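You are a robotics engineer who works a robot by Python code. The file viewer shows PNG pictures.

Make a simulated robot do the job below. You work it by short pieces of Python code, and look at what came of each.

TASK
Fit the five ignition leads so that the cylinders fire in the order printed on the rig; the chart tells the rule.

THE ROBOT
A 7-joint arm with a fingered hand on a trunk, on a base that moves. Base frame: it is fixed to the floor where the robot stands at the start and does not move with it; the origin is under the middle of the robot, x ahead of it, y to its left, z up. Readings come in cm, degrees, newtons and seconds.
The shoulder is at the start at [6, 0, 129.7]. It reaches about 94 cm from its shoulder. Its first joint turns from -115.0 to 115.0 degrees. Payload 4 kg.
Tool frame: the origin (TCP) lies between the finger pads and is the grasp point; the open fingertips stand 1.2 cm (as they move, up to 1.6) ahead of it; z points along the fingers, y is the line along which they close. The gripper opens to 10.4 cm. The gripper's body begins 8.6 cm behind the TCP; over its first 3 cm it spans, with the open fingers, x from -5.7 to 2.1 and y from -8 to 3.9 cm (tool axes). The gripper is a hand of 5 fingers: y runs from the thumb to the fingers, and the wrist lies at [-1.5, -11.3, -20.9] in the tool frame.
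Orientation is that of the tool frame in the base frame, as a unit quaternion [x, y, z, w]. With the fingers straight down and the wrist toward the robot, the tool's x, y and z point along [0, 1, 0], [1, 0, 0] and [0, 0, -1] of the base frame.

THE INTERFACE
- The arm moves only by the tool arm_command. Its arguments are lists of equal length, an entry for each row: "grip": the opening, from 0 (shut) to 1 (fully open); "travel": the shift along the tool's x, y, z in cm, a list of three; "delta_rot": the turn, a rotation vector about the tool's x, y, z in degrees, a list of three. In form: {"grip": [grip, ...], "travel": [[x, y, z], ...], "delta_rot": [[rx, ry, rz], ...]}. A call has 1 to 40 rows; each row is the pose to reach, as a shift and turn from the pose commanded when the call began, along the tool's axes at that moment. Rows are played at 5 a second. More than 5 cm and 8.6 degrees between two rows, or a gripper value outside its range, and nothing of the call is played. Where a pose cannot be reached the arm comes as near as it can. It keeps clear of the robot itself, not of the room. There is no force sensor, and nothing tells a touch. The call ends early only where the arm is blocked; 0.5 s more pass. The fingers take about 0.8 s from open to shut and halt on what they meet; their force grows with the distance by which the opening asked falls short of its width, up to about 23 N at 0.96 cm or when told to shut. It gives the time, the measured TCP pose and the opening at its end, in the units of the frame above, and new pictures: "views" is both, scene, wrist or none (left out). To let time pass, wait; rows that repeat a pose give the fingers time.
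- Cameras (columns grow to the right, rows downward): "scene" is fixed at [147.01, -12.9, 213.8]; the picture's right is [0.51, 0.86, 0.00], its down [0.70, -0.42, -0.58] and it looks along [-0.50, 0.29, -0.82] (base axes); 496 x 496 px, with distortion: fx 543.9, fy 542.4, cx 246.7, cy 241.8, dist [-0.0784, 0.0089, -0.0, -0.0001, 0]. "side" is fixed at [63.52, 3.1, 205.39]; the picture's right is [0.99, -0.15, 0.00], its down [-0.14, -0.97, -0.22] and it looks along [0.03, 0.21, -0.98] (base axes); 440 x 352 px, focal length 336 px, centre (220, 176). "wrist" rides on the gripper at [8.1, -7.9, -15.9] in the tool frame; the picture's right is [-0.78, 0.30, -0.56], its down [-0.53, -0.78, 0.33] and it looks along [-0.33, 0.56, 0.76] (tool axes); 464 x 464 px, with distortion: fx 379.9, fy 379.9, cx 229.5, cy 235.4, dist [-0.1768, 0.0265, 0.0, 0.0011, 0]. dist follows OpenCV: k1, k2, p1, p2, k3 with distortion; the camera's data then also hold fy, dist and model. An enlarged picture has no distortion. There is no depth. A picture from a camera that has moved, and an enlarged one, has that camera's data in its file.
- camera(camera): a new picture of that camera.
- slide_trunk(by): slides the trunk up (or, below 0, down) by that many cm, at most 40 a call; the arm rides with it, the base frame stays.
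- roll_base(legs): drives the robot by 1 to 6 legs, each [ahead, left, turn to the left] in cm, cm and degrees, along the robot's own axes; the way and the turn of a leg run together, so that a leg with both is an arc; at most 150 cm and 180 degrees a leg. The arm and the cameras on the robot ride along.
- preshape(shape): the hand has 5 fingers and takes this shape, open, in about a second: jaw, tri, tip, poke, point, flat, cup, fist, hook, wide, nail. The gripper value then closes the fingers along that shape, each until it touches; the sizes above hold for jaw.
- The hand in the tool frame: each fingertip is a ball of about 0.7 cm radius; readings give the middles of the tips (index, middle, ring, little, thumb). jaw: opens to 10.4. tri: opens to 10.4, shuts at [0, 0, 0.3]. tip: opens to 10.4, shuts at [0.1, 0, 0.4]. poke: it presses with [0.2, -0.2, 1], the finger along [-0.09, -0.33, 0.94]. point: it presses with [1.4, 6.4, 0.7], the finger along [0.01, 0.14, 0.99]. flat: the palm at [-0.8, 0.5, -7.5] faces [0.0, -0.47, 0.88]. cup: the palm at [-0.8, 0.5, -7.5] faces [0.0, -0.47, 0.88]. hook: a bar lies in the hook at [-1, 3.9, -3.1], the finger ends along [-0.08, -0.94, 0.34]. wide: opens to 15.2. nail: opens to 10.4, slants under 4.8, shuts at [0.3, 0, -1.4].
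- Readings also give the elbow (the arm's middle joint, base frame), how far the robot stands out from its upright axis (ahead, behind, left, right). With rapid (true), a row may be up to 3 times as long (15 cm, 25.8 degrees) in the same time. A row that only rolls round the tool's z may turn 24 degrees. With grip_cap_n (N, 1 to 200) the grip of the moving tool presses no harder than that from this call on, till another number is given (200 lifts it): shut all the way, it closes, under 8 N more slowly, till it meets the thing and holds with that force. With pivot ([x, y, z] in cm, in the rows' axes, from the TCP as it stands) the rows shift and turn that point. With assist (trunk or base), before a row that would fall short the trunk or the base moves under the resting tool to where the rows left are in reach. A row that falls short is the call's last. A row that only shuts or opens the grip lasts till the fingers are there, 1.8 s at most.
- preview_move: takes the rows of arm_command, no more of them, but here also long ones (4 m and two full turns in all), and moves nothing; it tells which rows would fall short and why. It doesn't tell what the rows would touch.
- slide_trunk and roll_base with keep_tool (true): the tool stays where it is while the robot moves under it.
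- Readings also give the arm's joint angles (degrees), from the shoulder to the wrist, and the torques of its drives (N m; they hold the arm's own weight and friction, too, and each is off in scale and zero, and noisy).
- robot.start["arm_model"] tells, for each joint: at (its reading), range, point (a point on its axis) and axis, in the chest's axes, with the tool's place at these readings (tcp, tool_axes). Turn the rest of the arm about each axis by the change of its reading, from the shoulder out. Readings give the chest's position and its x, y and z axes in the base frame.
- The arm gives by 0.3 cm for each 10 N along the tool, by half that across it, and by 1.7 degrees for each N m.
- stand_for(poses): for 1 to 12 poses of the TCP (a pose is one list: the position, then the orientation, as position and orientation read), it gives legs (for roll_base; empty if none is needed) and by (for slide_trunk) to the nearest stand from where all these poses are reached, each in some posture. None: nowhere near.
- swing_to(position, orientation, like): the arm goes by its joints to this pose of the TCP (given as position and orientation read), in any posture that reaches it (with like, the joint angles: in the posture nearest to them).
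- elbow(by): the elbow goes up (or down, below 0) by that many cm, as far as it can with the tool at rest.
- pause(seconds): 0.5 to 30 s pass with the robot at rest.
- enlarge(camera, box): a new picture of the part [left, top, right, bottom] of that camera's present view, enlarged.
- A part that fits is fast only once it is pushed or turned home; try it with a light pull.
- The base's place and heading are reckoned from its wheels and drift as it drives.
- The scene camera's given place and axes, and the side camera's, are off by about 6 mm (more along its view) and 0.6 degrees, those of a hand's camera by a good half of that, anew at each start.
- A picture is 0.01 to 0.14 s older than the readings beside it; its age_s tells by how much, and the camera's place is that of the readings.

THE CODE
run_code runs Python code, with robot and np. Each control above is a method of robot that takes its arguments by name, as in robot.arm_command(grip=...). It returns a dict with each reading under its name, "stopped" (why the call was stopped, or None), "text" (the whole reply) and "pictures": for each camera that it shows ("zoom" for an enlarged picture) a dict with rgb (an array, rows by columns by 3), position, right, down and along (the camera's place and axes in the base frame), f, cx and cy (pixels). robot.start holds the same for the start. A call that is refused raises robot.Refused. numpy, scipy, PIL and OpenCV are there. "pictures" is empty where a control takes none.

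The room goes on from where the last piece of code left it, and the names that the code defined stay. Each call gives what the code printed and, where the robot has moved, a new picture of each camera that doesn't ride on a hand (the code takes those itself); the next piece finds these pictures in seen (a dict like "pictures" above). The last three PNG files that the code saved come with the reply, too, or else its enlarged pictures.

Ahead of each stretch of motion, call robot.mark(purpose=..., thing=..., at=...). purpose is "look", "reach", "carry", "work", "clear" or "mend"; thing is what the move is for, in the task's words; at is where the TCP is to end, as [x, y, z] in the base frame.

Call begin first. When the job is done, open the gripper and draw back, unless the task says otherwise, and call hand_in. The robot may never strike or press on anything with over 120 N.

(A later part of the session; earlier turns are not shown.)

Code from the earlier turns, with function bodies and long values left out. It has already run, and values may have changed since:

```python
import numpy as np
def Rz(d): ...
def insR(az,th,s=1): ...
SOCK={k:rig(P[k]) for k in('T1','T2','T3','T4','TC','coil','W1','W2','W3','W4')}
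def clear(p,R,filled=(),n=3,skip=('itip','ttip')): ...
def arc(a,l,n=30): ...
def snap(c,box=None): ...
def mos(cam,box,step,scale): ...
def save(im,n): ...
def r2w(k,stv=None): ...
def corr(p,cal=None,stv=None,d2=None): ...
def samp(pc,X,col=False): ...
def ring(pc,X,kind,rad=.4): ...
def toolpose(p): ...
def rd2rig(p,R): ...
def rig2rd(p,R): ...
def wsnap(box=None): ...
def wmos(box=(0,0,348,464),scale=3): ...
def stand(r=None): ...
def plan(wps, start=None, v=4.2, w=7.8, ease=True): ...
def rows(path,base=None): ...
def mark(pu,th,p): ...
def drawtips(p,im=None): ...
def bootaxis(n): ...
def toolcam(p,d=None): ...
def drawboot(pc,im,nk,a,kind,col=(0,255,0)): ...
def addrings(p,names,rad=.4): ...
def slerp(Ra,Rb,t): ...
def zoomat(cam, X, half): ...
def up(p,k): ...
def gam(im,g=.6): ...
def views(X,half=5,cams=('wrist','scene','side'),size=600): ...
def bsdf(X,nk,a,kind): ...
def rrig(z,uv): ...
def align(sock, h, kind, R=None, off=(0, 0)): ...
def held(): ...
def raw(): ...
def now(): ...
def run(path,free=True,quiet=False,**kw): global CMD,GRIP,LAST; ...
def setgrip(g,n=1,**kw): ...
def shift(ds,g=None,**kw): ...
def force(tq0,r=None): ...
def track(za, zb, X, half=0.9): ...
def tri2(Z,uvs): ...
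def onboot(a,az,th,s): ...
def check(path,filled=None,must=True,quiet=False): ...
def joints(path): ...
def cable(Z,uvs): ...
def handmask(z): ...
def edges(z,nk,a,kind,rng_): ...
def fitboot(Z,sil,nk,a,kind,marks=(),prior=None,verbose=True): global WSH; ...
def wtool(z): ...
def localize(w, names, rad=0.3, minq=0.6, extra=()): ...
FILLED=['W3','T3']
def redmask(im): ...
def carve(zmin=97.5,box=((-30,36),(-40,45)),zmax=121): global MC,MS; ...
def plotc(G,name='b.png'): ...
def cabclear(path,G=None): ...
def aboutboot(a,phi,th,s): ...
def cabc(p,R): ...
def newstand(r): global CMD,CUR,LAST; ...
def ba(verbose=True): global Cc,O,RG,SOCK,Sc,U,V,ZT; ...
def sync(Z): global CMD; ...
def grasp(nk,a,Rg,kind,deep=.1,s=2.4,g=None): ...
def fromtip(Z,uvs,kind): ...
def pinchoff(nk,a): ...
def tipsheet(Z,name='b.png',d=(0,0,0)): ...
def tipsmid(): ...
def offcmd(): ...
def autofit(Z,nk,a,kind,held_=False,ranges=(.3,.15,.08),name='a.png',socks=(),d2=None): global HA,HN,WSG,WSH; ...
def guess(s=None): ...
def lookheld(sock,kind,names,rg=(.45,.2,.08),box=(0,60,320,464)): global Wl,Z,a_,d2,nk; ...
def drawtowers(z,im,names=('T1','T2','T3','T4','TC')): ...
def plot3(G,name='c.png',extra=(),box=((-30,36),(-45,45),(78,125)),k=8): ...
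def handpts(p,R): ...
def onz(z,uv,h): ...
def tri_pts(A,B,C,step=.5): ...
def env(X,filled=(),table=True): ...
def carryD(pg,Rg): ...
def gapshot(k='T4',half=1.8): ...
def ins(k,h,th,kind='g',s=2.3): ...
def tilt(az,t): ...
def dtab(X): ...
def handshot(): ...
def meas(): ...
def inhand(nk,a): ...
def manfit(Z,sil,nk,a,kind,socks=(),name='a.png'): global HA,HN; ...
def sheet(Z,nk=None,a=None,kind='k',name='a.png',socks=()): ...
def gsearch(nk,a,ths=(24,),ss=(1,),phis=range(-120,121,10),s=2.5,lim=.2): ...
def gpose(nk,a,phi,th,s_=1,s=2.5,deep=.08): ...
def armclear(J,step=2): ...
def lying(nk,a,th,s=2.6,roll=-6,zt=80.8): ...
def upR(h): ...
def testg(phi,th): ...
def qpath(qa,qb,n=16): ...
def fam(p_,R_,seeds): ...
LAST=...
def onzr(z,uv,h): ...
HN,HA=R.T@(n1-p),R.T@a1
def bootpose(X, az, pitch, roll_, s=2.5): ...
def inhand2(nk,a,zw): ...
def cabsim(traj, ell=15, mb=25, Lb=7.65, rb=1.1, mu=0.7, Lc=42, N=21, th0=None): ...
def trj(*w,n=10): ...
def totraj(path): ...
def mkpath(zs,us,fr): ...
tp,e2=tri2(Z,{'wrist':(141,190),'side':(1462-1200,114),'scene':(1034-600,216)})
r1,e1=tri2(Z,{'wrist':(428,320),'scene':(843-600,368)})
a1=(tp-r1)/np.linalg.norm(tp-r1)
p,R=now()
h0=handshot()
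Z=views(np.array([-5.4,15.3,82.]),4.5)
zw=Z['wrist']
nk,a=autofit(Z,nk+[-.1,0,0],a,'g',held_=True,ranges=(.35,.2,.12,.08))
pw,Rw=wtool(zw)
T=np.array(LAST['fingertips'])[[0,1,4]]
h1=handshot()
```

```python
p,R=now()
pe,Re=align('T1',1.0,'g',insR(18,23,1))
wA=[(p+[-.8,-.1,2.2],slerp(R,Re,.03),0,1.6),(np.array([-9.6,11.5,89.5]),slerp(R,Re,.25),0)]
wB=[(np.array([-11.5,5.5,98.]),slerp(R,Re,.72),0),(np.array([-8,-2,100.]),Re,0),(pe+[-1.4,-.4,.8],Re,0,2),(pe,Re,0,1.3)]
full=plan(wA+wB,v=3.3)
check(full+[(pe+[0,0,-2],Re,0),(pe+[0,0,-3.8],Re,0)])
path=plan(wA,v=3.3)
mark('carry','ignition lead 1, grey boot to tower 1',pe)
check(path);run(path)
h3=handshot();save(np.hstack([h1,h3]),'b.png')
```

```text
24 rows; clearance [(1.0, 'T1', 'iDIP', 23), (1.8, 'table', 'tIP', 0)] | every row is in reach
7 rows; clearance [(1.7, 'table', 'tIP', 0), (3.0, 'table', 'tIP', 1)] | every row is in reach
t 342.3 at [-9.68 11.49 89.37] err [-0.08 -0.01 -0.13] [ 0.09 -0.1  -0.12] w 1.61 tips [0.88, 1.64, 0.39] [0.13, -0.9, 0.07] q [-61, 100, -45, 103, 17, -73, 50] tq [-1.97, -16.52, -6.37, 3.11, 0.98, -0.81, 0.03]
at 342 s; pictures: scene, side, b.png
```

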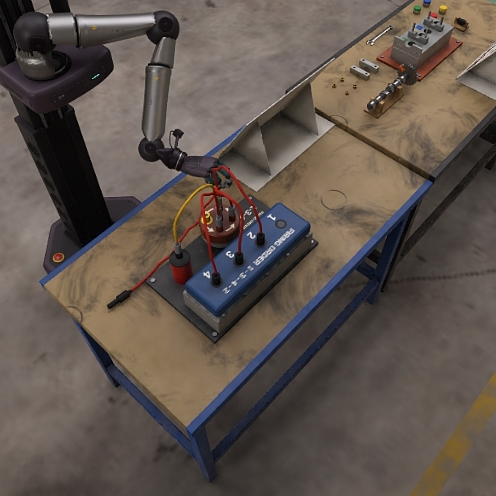

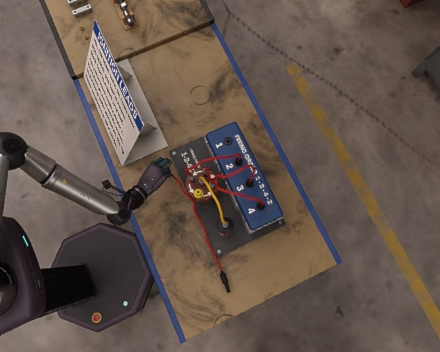

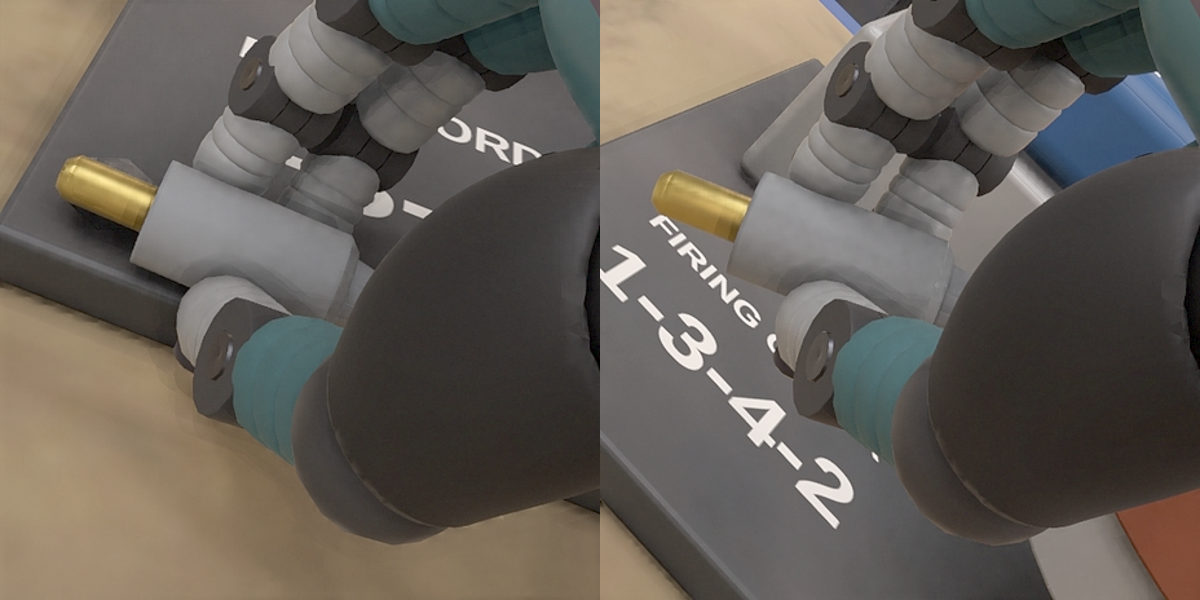

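```python
path=plan(wB,v=3.5)
check(path);run(path)
h4=handshot();save(np.hstack([h3,h4]),'b.png')
nk,a=held()
Z=views(nk+4*a,4.5)
save(np.hstack([gam(z['rgb']) for z in Z.values()]),'a.png')
```

```text
17 rows; clearance [(2.5, 'T2', 'mD', 16), (2.6, 'T2', 'mD', 15)] | every row is in reach
t 350.1 at [-2.37 -3.17 98.08] err [-0.    0.02 -0.02] [ 0.09 -0.18  0.29] w 1.47 tips [0.91, 1.19, 0.2] [0.24, -0.84, 0.09] q [-6, 75, -28, 90, -60, -86, -50] tq [-1.23, -19.97, -2.63, -1.72, 0.61, -1.01, 0.15]
at 351 s; pictures: scene, side, b.png, a.png
```

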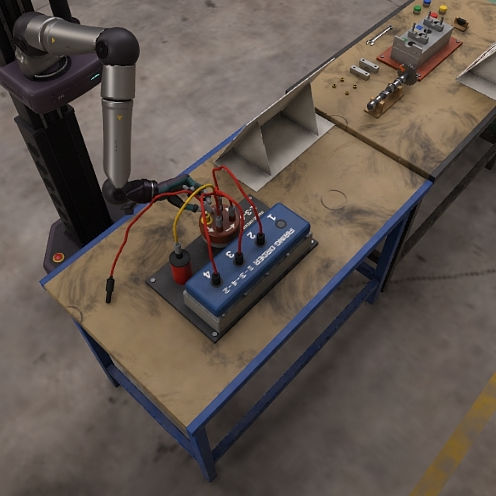

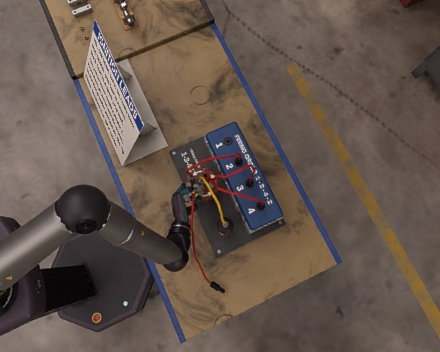

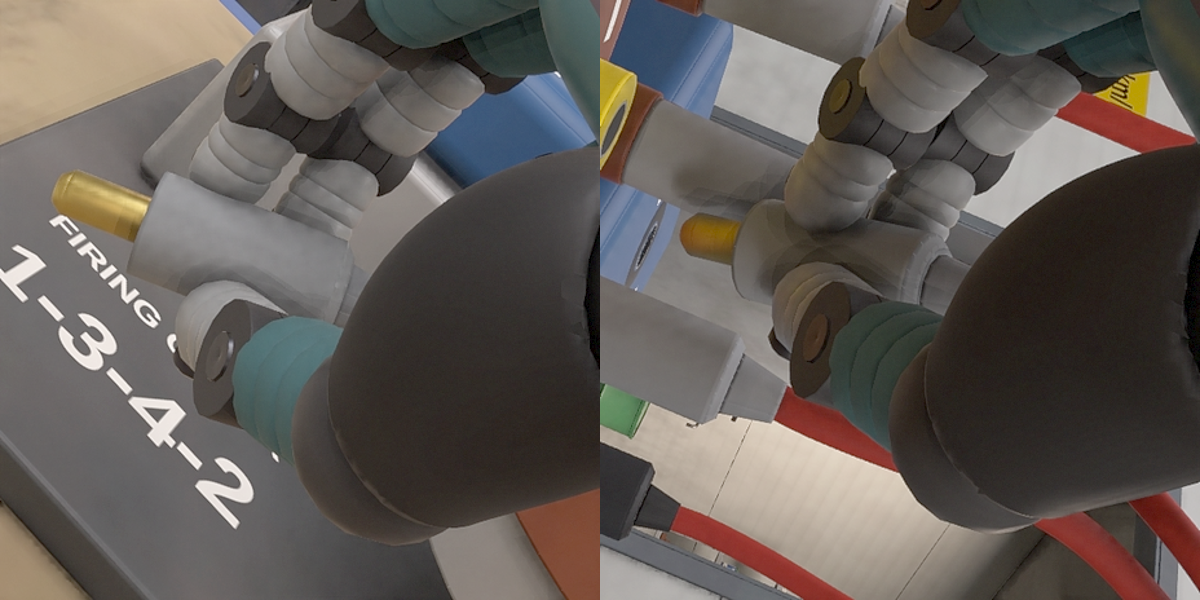

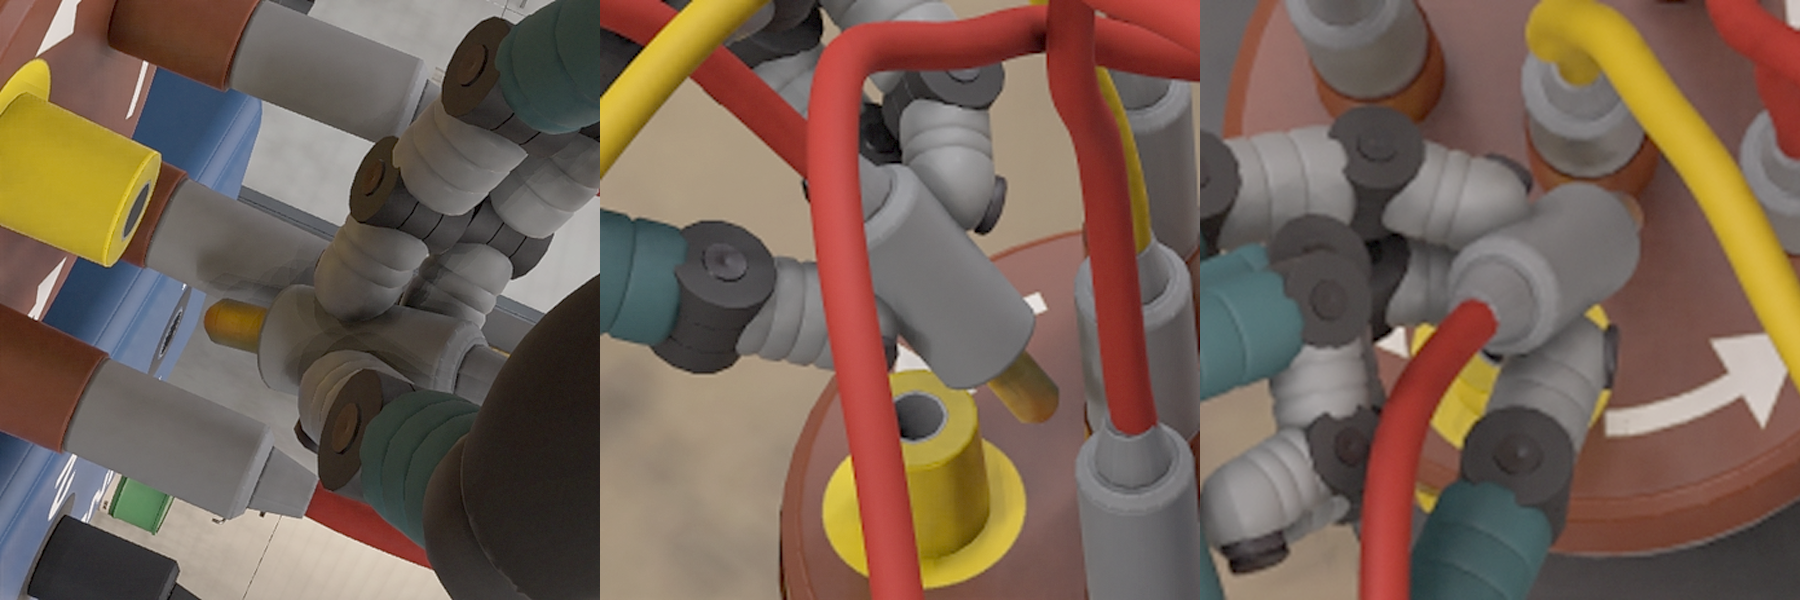

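```python
tp,e2=tri2(Z,{'wrist':(206,320),'scene':(448,417)});r1,e1=tri2(Z,{'scene':(272,196),'side':(303,298)});print(tp,r1,e1,e2,np.linalg.norm(tp-r1))
a1=(tp-r1)/np.linalg.norm(tp-r1)
h5=handshot();save(np.hstack([h4,h5]),'b.png')
nk,a=autofit(Z,tp-6*a1,a1,'g',held_=True,ranges=(.2,.1),socks=('T1',))
inhand2(nk-WSH,a,Z['wrist'])
```

```text
[-0.16104819 -1.84087899 95.0142764 ] [-2.40382851 -3.10119195 99.48179804] [0.11, 0.11] [0.08, 0.08] 5.155308130315435
{'wrist': (31, 0.11), 'scene': (36, 0.09), 'side': (19, 0.18)} neck [ -2.97  -3.36 100.14] tip [-0.12 -1.9  95.06] axis [ 0.475  0.243 -0.846] wshift [ 0.09 -0.17 -0.01]
tip - T1 [2.43 0.65 1.54]
pinch s 2.37 off [-0.43  0.07  0.3 ] axis in tool [0.578 0.108 0.809] tipline 0.103
i s 2.95 dist 1.39 beyond -1.13 | m s 2.02 dist 1.27 beyond 0.31 | t s 2.26 dist 1.32 beyond -0.64 | theta 54.0 lat 6.2
at 356 s; pictures: b.png, a.png
```

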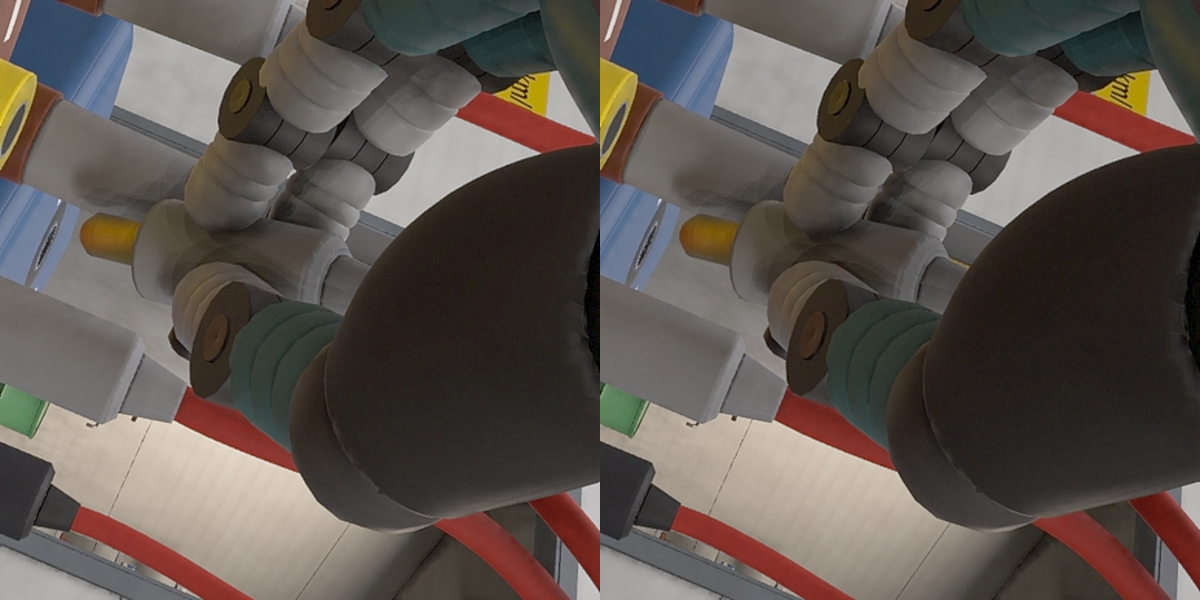

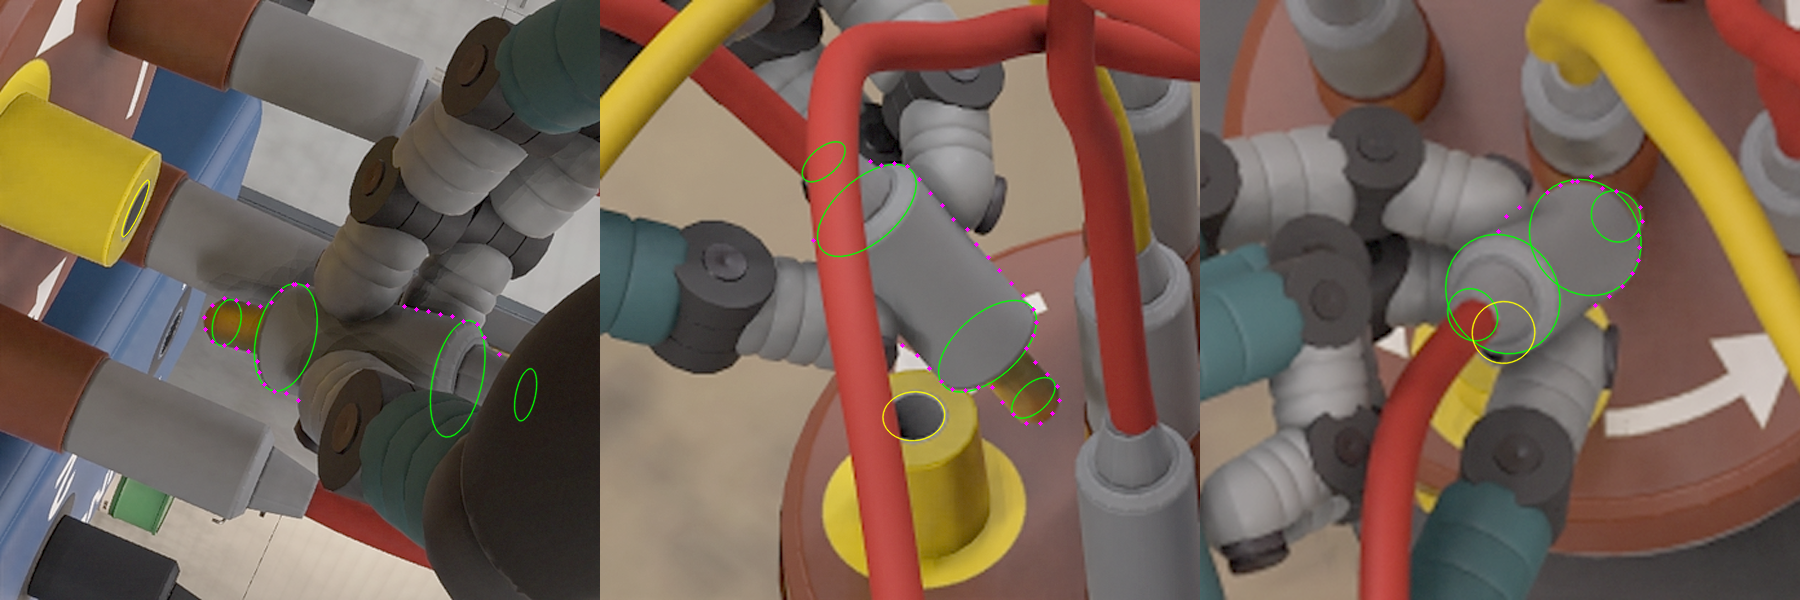

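```python
p,R=now()
for dh in (0,12,24):
    pe,Re=align('T1',.9,'g',Rz(dh)@R)
    pb,_=align('T1',-1.8,'g',Rz(dh)@R)
    print(dh,pe.round(2),clear(pb,Re,FILLED,4,skip=()));cabclear([(pe,Re,0),(pb,Re,0)])
    t0=p+R@(HN+6*HA);t1=SOCK['T1']+[0,0,.9]
    path=[]
    for f in (.1,.3,.52,.74,.92,1):
        Ri=slerp(R,Re,f);path.append((t0+(t1-t0)*[f,f,f**2]-Ri@(HN+6*HA),Ri,0))
    check(path+[(pb,Re,0)],must=False)
    print(joints(path)[-1].round())
```

```text
0 [-2.99 -2.91 98.37] [(0.9, 'T1', 'itip'), (1.4, 'T2', 'mD'), (1.9, 'TC', 'lP'), (2.5, 'dist', 'itip')]
cable: -0.1tP 0.6tM
7 rows; clearance [(1.4, 'T2', 'mD', 6), (1.8, 'T2', 'mD', 5)] | every row is in reach
[-17.  69. -39.  85. -83. -72. -10.   0.]
12 [-2.91 -3.   98.37] [(0.9, 'T1', 'itip'), (1.9, 'T2', 'lP'), (2.1, 'TC', 'lD'), (2.5, 'dist', 'itip')]
cable: 0.5tP 0.7tM
7 rows; clearance [(1.9, 'T2', 'lP', 6), (2.4, 'T2', 'mD', 5)] | every row is in reach
[-15.  73. -41.  77. -89. -80. -13.   0.]
24 [-2.8  -3.06 98.37] [(0.9, 'T1', 'itip'), (2.2, 'T2', 'lP'), (2.2, 'TC', 'lD'), (2.5, 'dist', 'itip')]
cable: 0.8rD 0.9p1
7 rows; clearance [(2.2, 'T2', 'lP', 6), (2.6, 'T2', 'mD', 0)] | every row is in reach
[-13.  76. -43.  69. -94. -88. -17.   0.]
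at 359 s; pictures: scene, side
```

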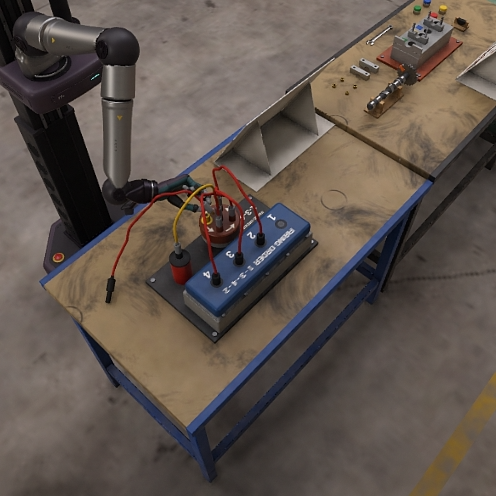

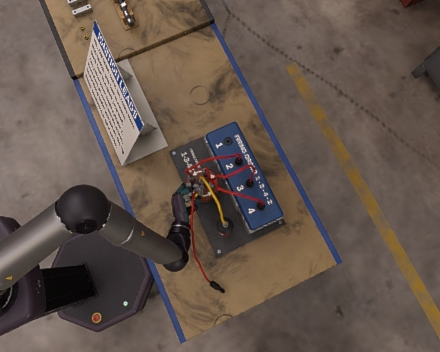

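```python
pe,Re=align('T1',.8,'g',Rz(12)@R)
t0=p+R@(HN+6*HA);t1=SOCK['T1']+[0,0,.8]
path=[]
for f in (.1,.3,.52,.74,.92,1):
    Ri=slerp(R,Re,f);path.append((t0+(t1-t0)*[f,f,f**2]-Ri@(HN+6*HA),Ri,0))
mark('carry','ignition lead 1, grey boot to tower 1',pe)
check(path);run(path)
h6=handshot()
nk,a=held()
Z=views(nk+4*a,4.5)
save(np.hstack([h5,h6]),'b.png')
sheet(Z,nk,a,'g','a.png',('T1',))
```

```text
6 rows; clearance [(2.4, 'T2', 'mD', 5), (2.5, 'T2', 'mD', 0)] | every row is in reach
t 360.3 at [-2.82 -3.   98.29] err [0.08 0.   0.02] [ 0.16 -0.05  0.08] w 1.32 tips [0.91, 1.16, 0.21] [0.32, -0.78, 0.15] q [-15, 72, -41, 78, -89, -80, -14] tq [-1.78, -20.89, -4.67, -3.2, 0.46, -0.78, 0.05]
at 361 s; pictures: scene, side, b.png, a.png
```

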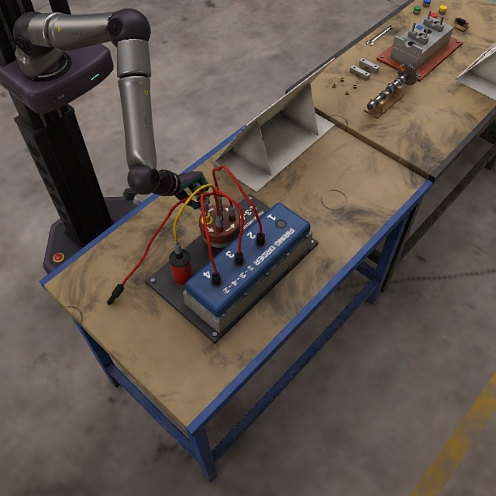

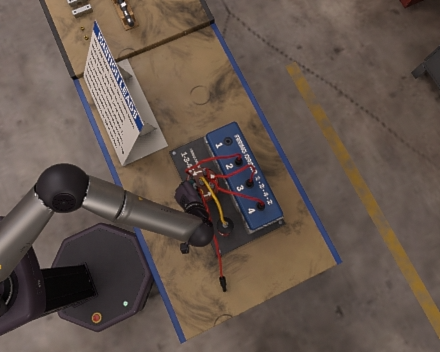

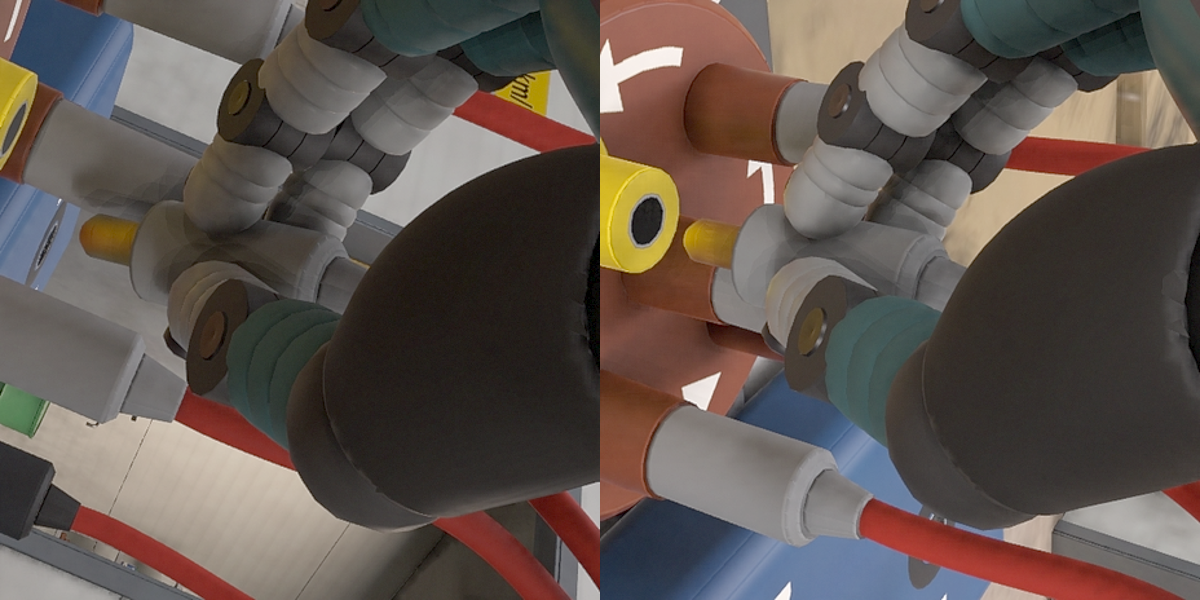

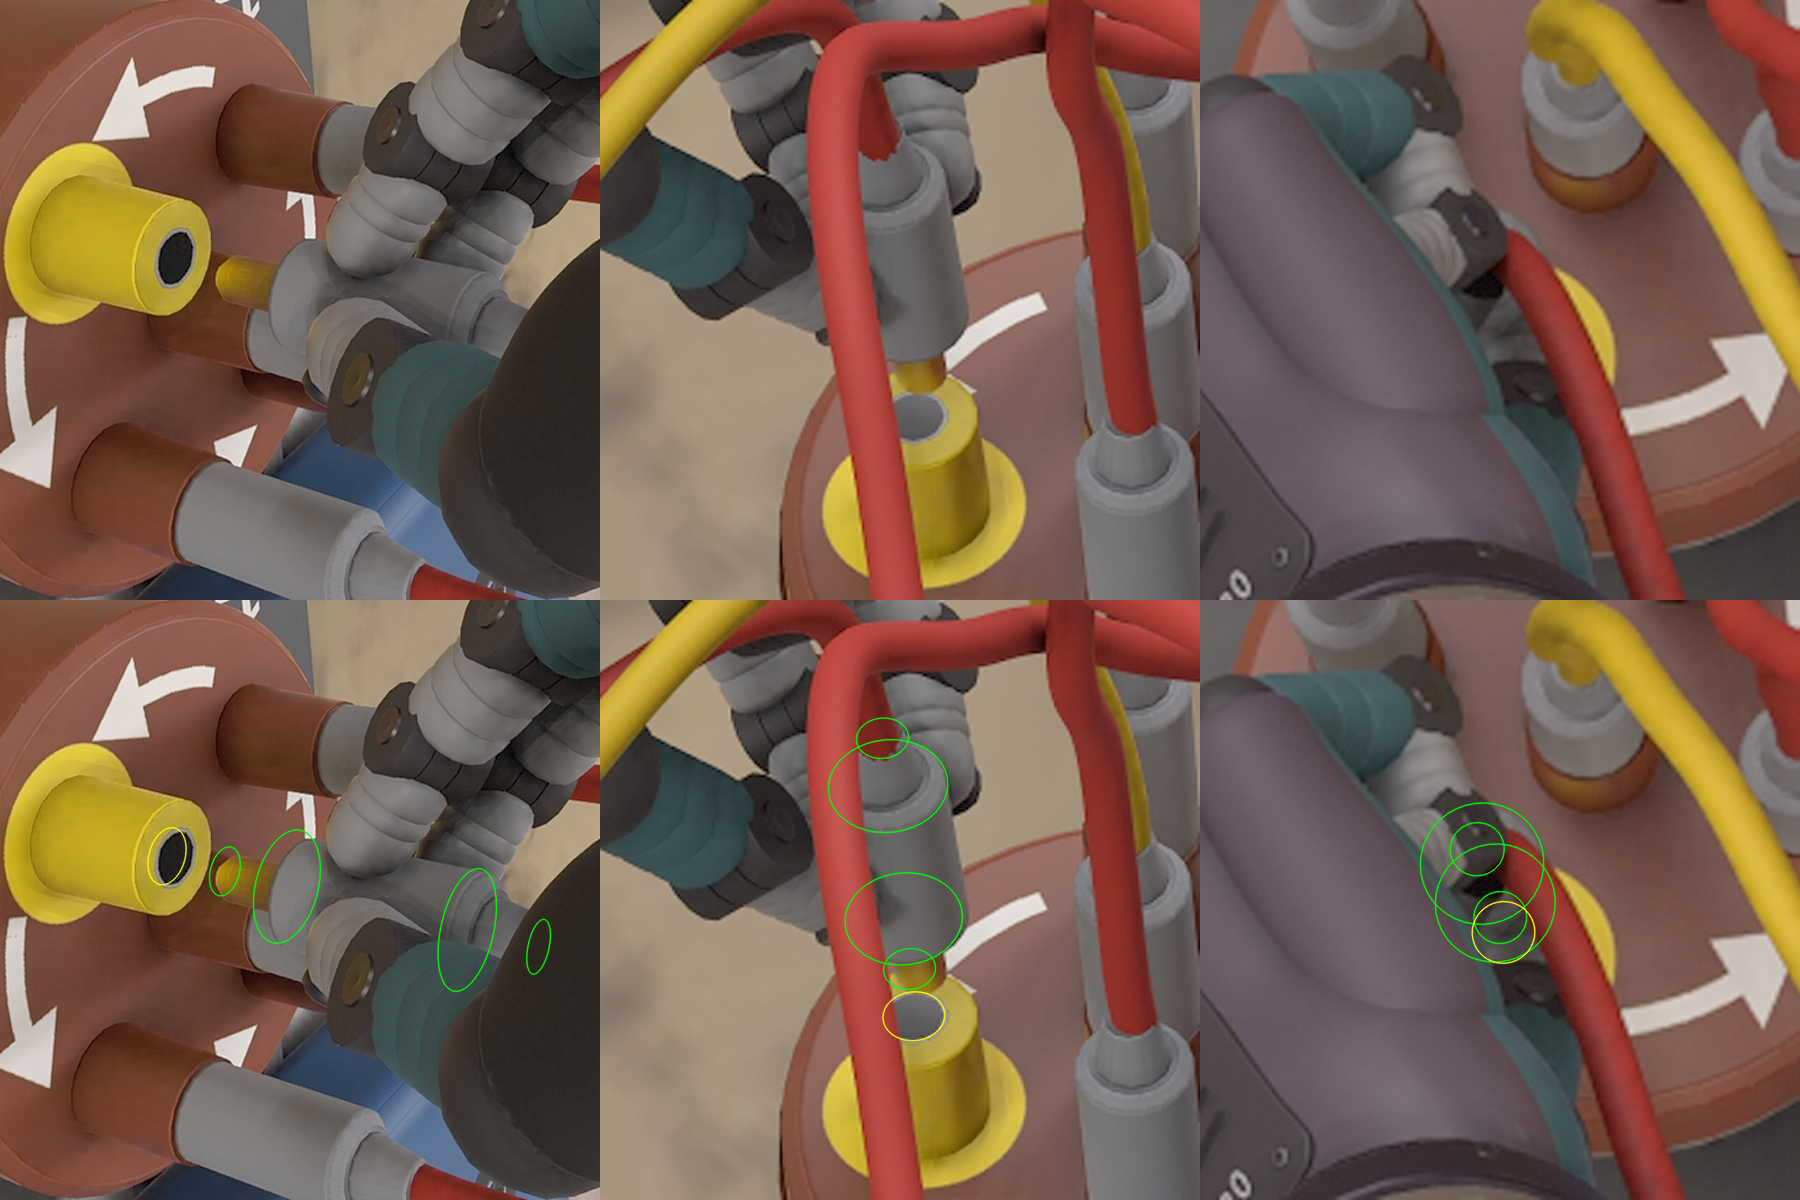

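```python
S_,e1=tri2(Z,{'wrist':(175,257),'scene':(319,417)});t_,e2=tri2(Z,{'wrist':(217,277),'scene':(320,385)});r_,e3=tri2(Z,{'wrist':(474,337),'scene':(291,194)})
print(S_-SOCK['T1'],t_-S_,(t_-r_)/np.linalg.norm(t_-r_),e1,e2,e3)
nk,a=autofit(Z|{}, *held(),'g',held_=False,ranges=(.2,.1),socks=('T1',)) if False else autofit({k:Z[k] for k in('wrist','scene')},*held(),'g',held_=False,ranges=(.2,.1),socks=('T1',))
```

```text
[0.07457996 0.07134952 0.04455121] [ 0.14225625 -0.03679828  0.92578528] [ 0.01253815  0.01679626 -0.99978032] [0.05, 0.05] [0.03, 0.03] [0.07, 0.07]
{'wrist': (20, 0.3), 'scene': (25, 0.07)} neck [ -2.62  -2.56 100.29] tip [-2.37 -2.42 94.3 ] axis [ 0.042  0.023 -0.999] wshift [-0.06  0.03  0.01]
tip - T1 [0.17 0.12 0.78]
at 365 s; pictures: a.png
```

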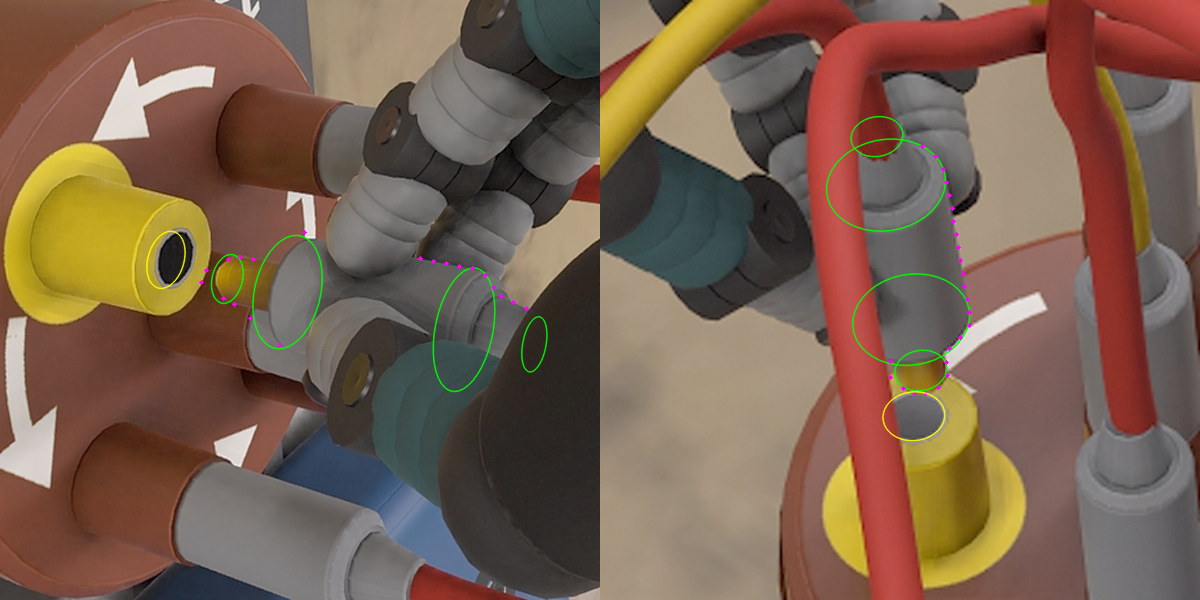

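```python
h7=handshot()
d_=np.abs(h7.astype(int)-h6.astype(int)).mean();print('diff',d_)
TQ0=np.array(LAST['joint torques'])
if d_<9:
    p,R=now();mark('carry','ignition lead 1, grey boot into tower 1',p+[-.13,0,-1.6])
    shift([[-.13,0,-.35],[-.14,0,-.8],[-.14,0,-1.2],[-.14,0,-1.6]])
    print(force(TQ0))
h8=handshot();save(np.hstack([h6,h7,h8]),'b.png')
Z=views(SOCK['T1']+[0,0,1.5],3.5,cams=('wrist','scene'));save(np.hstack([gam(z['rgb']) for z in Z.values()]),'a.png')
```

```text
diff 7.184217592592592
t 368.4 at [-3.09 -3.14 96.83] err [-0.07 -0.14  0.15] [ 0.06  0.03 -0.14] w 1.33 tips [0.82, 1.02, 0.24] [0.54, -0.57, 0.1] q [-14, 74, -40, 77, -88, -80, -15] tq [-1.97, -19.54, -2.99, -3.16, 0.6, -0.28, 0.1]
[-2.3 -1.6  4.8]
at 369 s; pictures: scene, side, b.png, a.png
```

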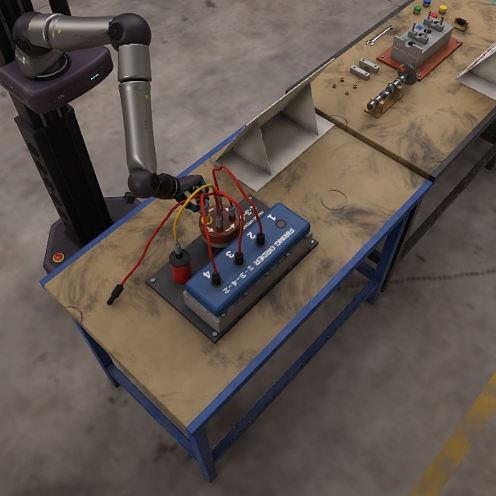

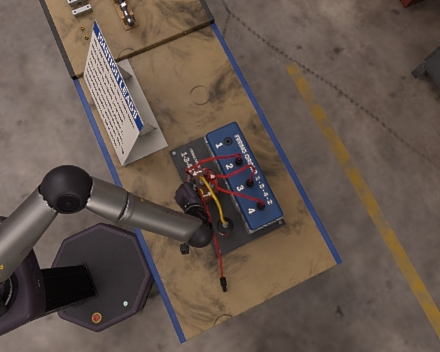

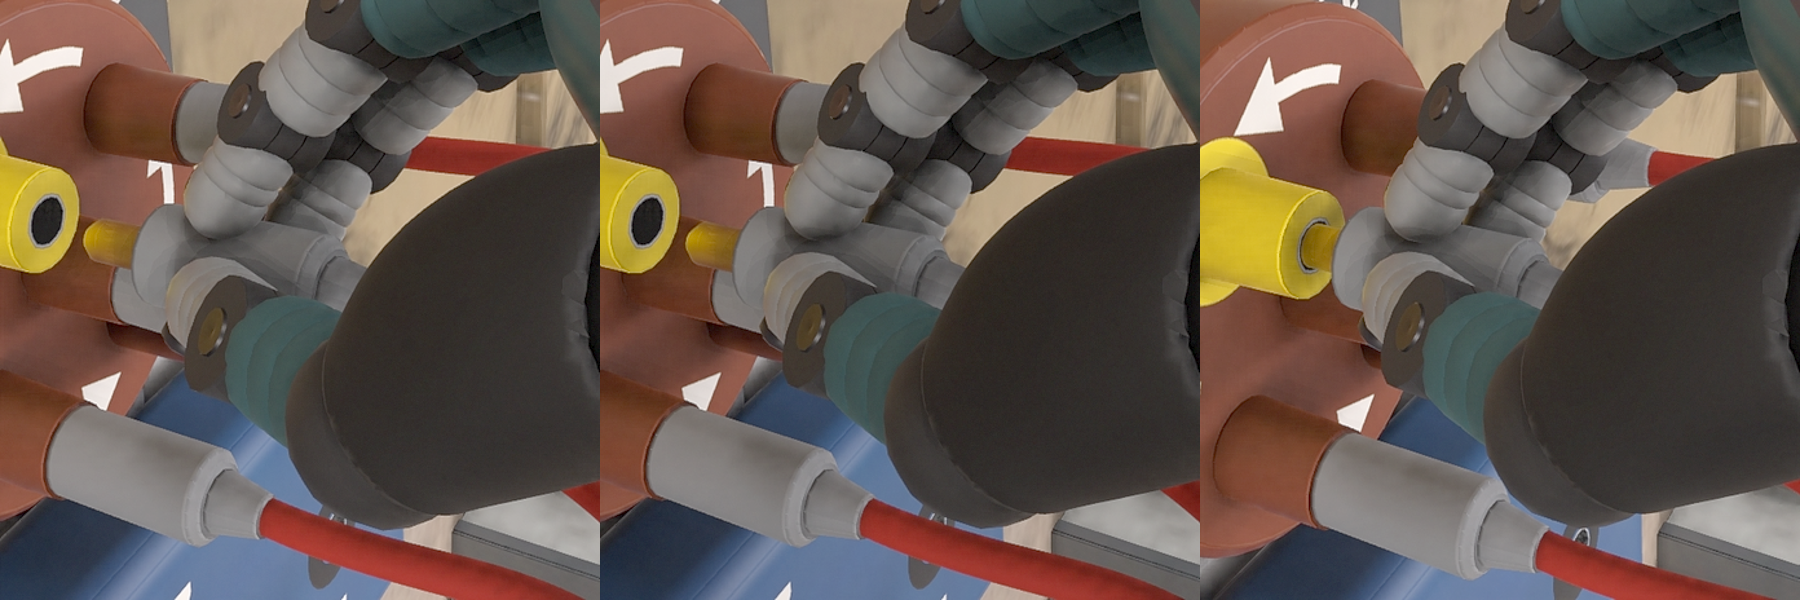

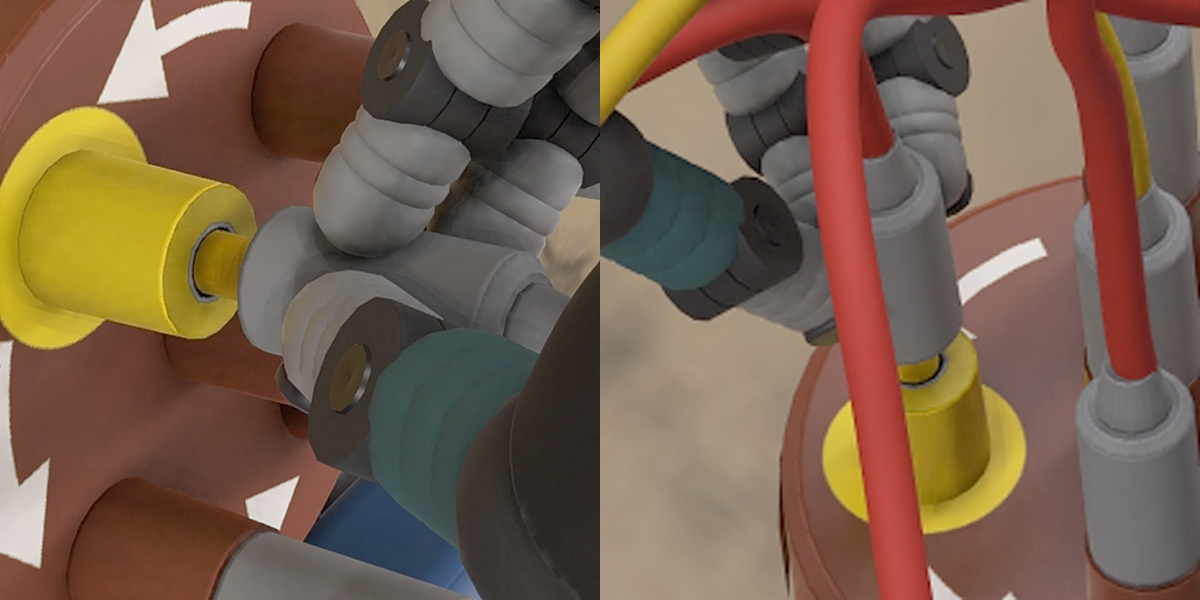

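```python
p,R=now();mark('carry','ignition lead 1, grey boot into tower 1',p+[.1,.08,-.8])
shift([[.05,.04,-.4],[.1,.08,-.8]])
print(force(TQ0))
Z=views(SOCK['T1']+[0,0,2.2],4.5,cams=('wrist','scene'));save(np.hstack([gam(z['rgb']) for z in Z.values()]),'a.png')
```

```text
t 369.5 at [-3.04 -2.99 96.24] err [-0.12 -0.07  0.36] [ 0.17  0.01 -0.11] w 1.34 tips [0.82, 1.02, 0.24] [0.54, -0.57, 0.1] q [-14, 75, -40, 76, -88, -80, -15] tq [-1.86, -17.96, -2.61, -2.89, 0.66, 0.32, 0.01]
[-4.4 -1.8  8.7]
at 369 s; pictures: scene, side, a.png
```

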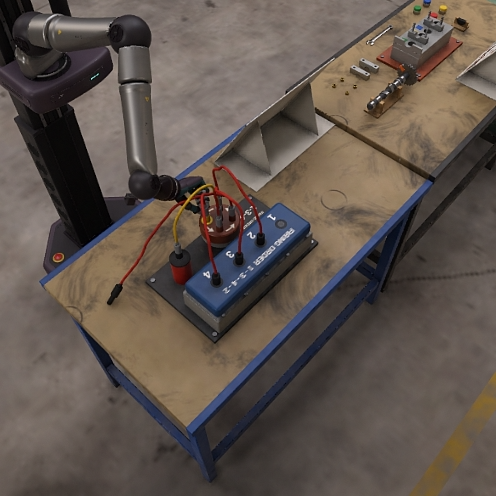

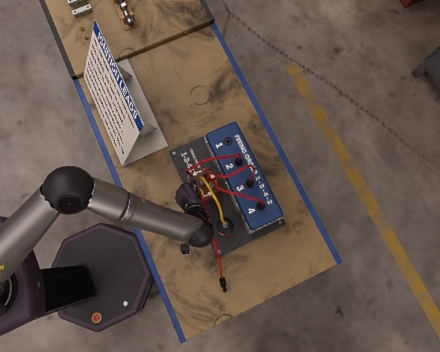

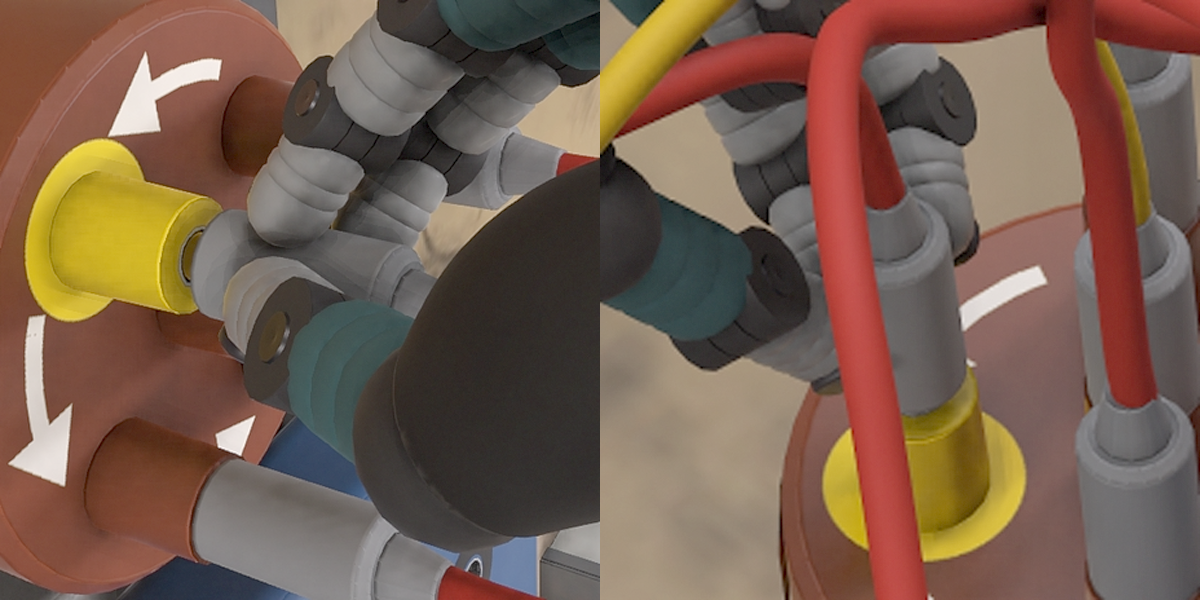

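```python
n1=SOCK['T1']+[.02,0,4.82];a1=np.array([.02,.02,-1]);a1/=np.linalg.norm(a1)
nk,a=autofit(Z,n1,a1,'g',ranges=(.2,.1),socks=('T1',))
inhand2(nk-WSH,a,Z['wrist'])
p,R=now();print(np.degrees(np.arctan2(R[1,2],R[0,2])),np.degrees(np.arcsin(R[2,1])))
Rf=insR(28,26,1);X=SOCK['T1']+[0,0,4.8-2.45]
th=np.radians(26);kap=.85*np.sin(th)+.38*np.cos(th)-.62
cpt=np.array([0,.1,kap/np.cos(th)])
pf=X-Rf@cpt;print(pf,clear(pf,Rf,FILLED,5,skip=()),clear(pf+[0,0,-.8],Rf,FILLED,5,skip=()))
p0=p+[0,0,.3]
path=[(p0,R,0),(p0,R,.25)]+[(p0+(pf-p0)*f,slerp(R,Rf,f),.25) for f in (.15,.42,.7,.92,1)]
for a_,b_,g in path:print((b_.T@(X-a_)).round(2),clear(a_,b_,FILLED,2,skip=()))
check(path);print(joints(path)[-1].round())
```

```text
{'wrist': (19, 0.16), 'scene': (22, 0.12)} neck [-2.74 -2.55 98.39] tip [-2.5  -2.58 92.4 ] axis [ 0.039 -0.004 -0.999] wshift [ 0.02 -0.03 -0.1 ]
tip - T1 [ 0.04 -0.03 -1.12]
i s 2.95 dist 1.33 beyond -1.05 | m s 2.24 dist 1.45 beyond 0.35 | t s 2.55 dist 1.17 beyond -0.90 | theta 56.0 lat 4.7
23.680151484749125 -6.287497945176106
[-2.57715752 -2.67732224 95.9199751 ] [(1.0, 'T1', 'itip'), (2.1, 'T2', 'itip'), (2.1, 'TC', 'itip'), (2.7, 'T3', 'ttip'), (2.8, 'dist', 'itip')] [(0.4, 'T1', 'itip'), (2.0, 'dist', 'itip'), (2.1, 'T2', 'itip'), (2.1, 'TC', 'itip'), (2.7, 'T3', 'ttip')]
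[-0.26  0.14  0.54] [(1.3, 'T1', 'itip'), (2.0, 'T2', 'mD')]
[-0.26  0.14  0.54] [(1.3, 'T1', 'itip'), (2.0, 'T2', 'mD')]
[-0.19  0.14  0.49] [(1.2, 'T1', 'itip'), (2.0, 'T2', 'mD')]
[-0.09  0.13  0.38] [(1.1, 'T1', 'itip'), (2.1, 'T2', 'mD')]
[-0.03  0.12  0.25] [(1.1, 'T1', 'itip'), (2.1, 'T2', 'mD')]
[-0.    0.1   0.14] [(1.1, 'T1', 'itip'), (2.1, 'TC', 'itip')]
[0.  0.1 0.1] [(1.0, 'T1', 'itip'), (2.1, 'T2', 'itip')]
7 rows; clearance [(2.0, 'T2', 'mD', 0), (2.0, 'T2', 'mD', 1)] | every row is in reach
[ -3.  80. -28.  80. -71. -88. -44.   0.]
at 369 s; pictures: scene, side, a.png
```

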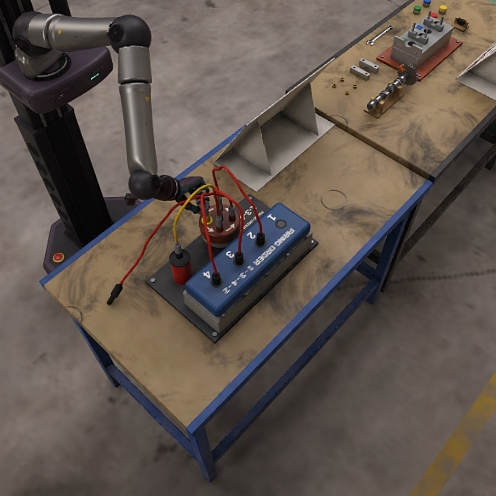

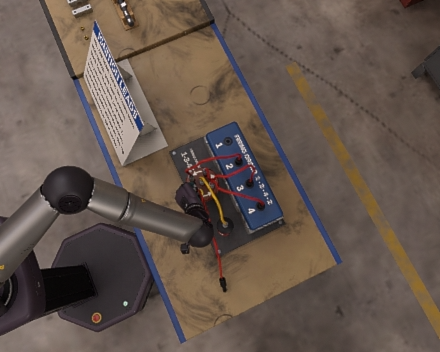

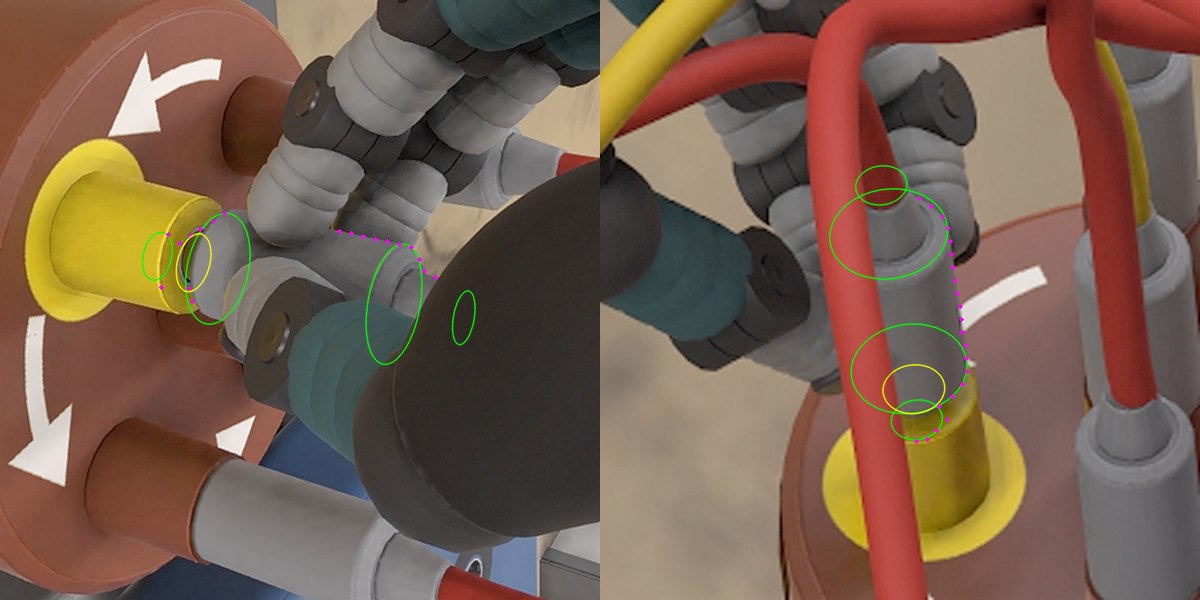

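```python
pf=pf+[0,0,.08]
path=[(p,R,.25)]+[(p+(pf-p)*f,slerp(R,Rf,f),.25) for f in (.15,.42,.7,.92,1)]
mark('mend','ignition lead 1, square grip on the grey boot in tower 1',pf)
check(path);run(path,free=False)
Z=views(SOCK['T1']+[0,0,2.2],4.5)
save(np.hstack([gam(z['rgb']) for z in Z.values()]),'b.png')
nk,a=autofit(Z,nk,a,'g',ranges=(.3,.2,.1),socks=('T1',))
inhand2(nk-WSH,a,Z['wrist'])
```

```text
6 rows; clearance [(1.9, 'T2', 'mD', 0), (2.0, 'T2', 'mD', 1)] | every row is in reach
t 371.8 at [-2.46 -2.77 96.01] err [ 0.11 -0.09  0.01] [ 0.21  0.17 -0.23] w 2.56 tips [0.9, 2.01, 0.41] [0.0, -2.07, 0.36] q [-3, 79, -28, 81, -71, -88, -44] tq [-0.67, -20.49, -2.41, -2.39, 0.57, -1.21, 0.08]
{'wrist': (48, 0.11), 'scene': (19, 0.05), 'side': (13, 0.16)} neck [-2.37 -2.68 98.42] tip [-2.5  -2.61 92.43] axis [-0.022  0.013 -1.   ] wshift [-0.05 -0.01 -0.04]
tip - T1 [ 0.04 -0.06 -1.1 ]
i s 3.44 dist 1.85 beyond -0.01 | m s 1.80 dist 1.91 beyond 0.73 | t s 2.54 dist 2.24 beyond 0.33 | theta 25.2 lat 1.0
at 372 s; pictures: scene, side, b.png, a.png
```

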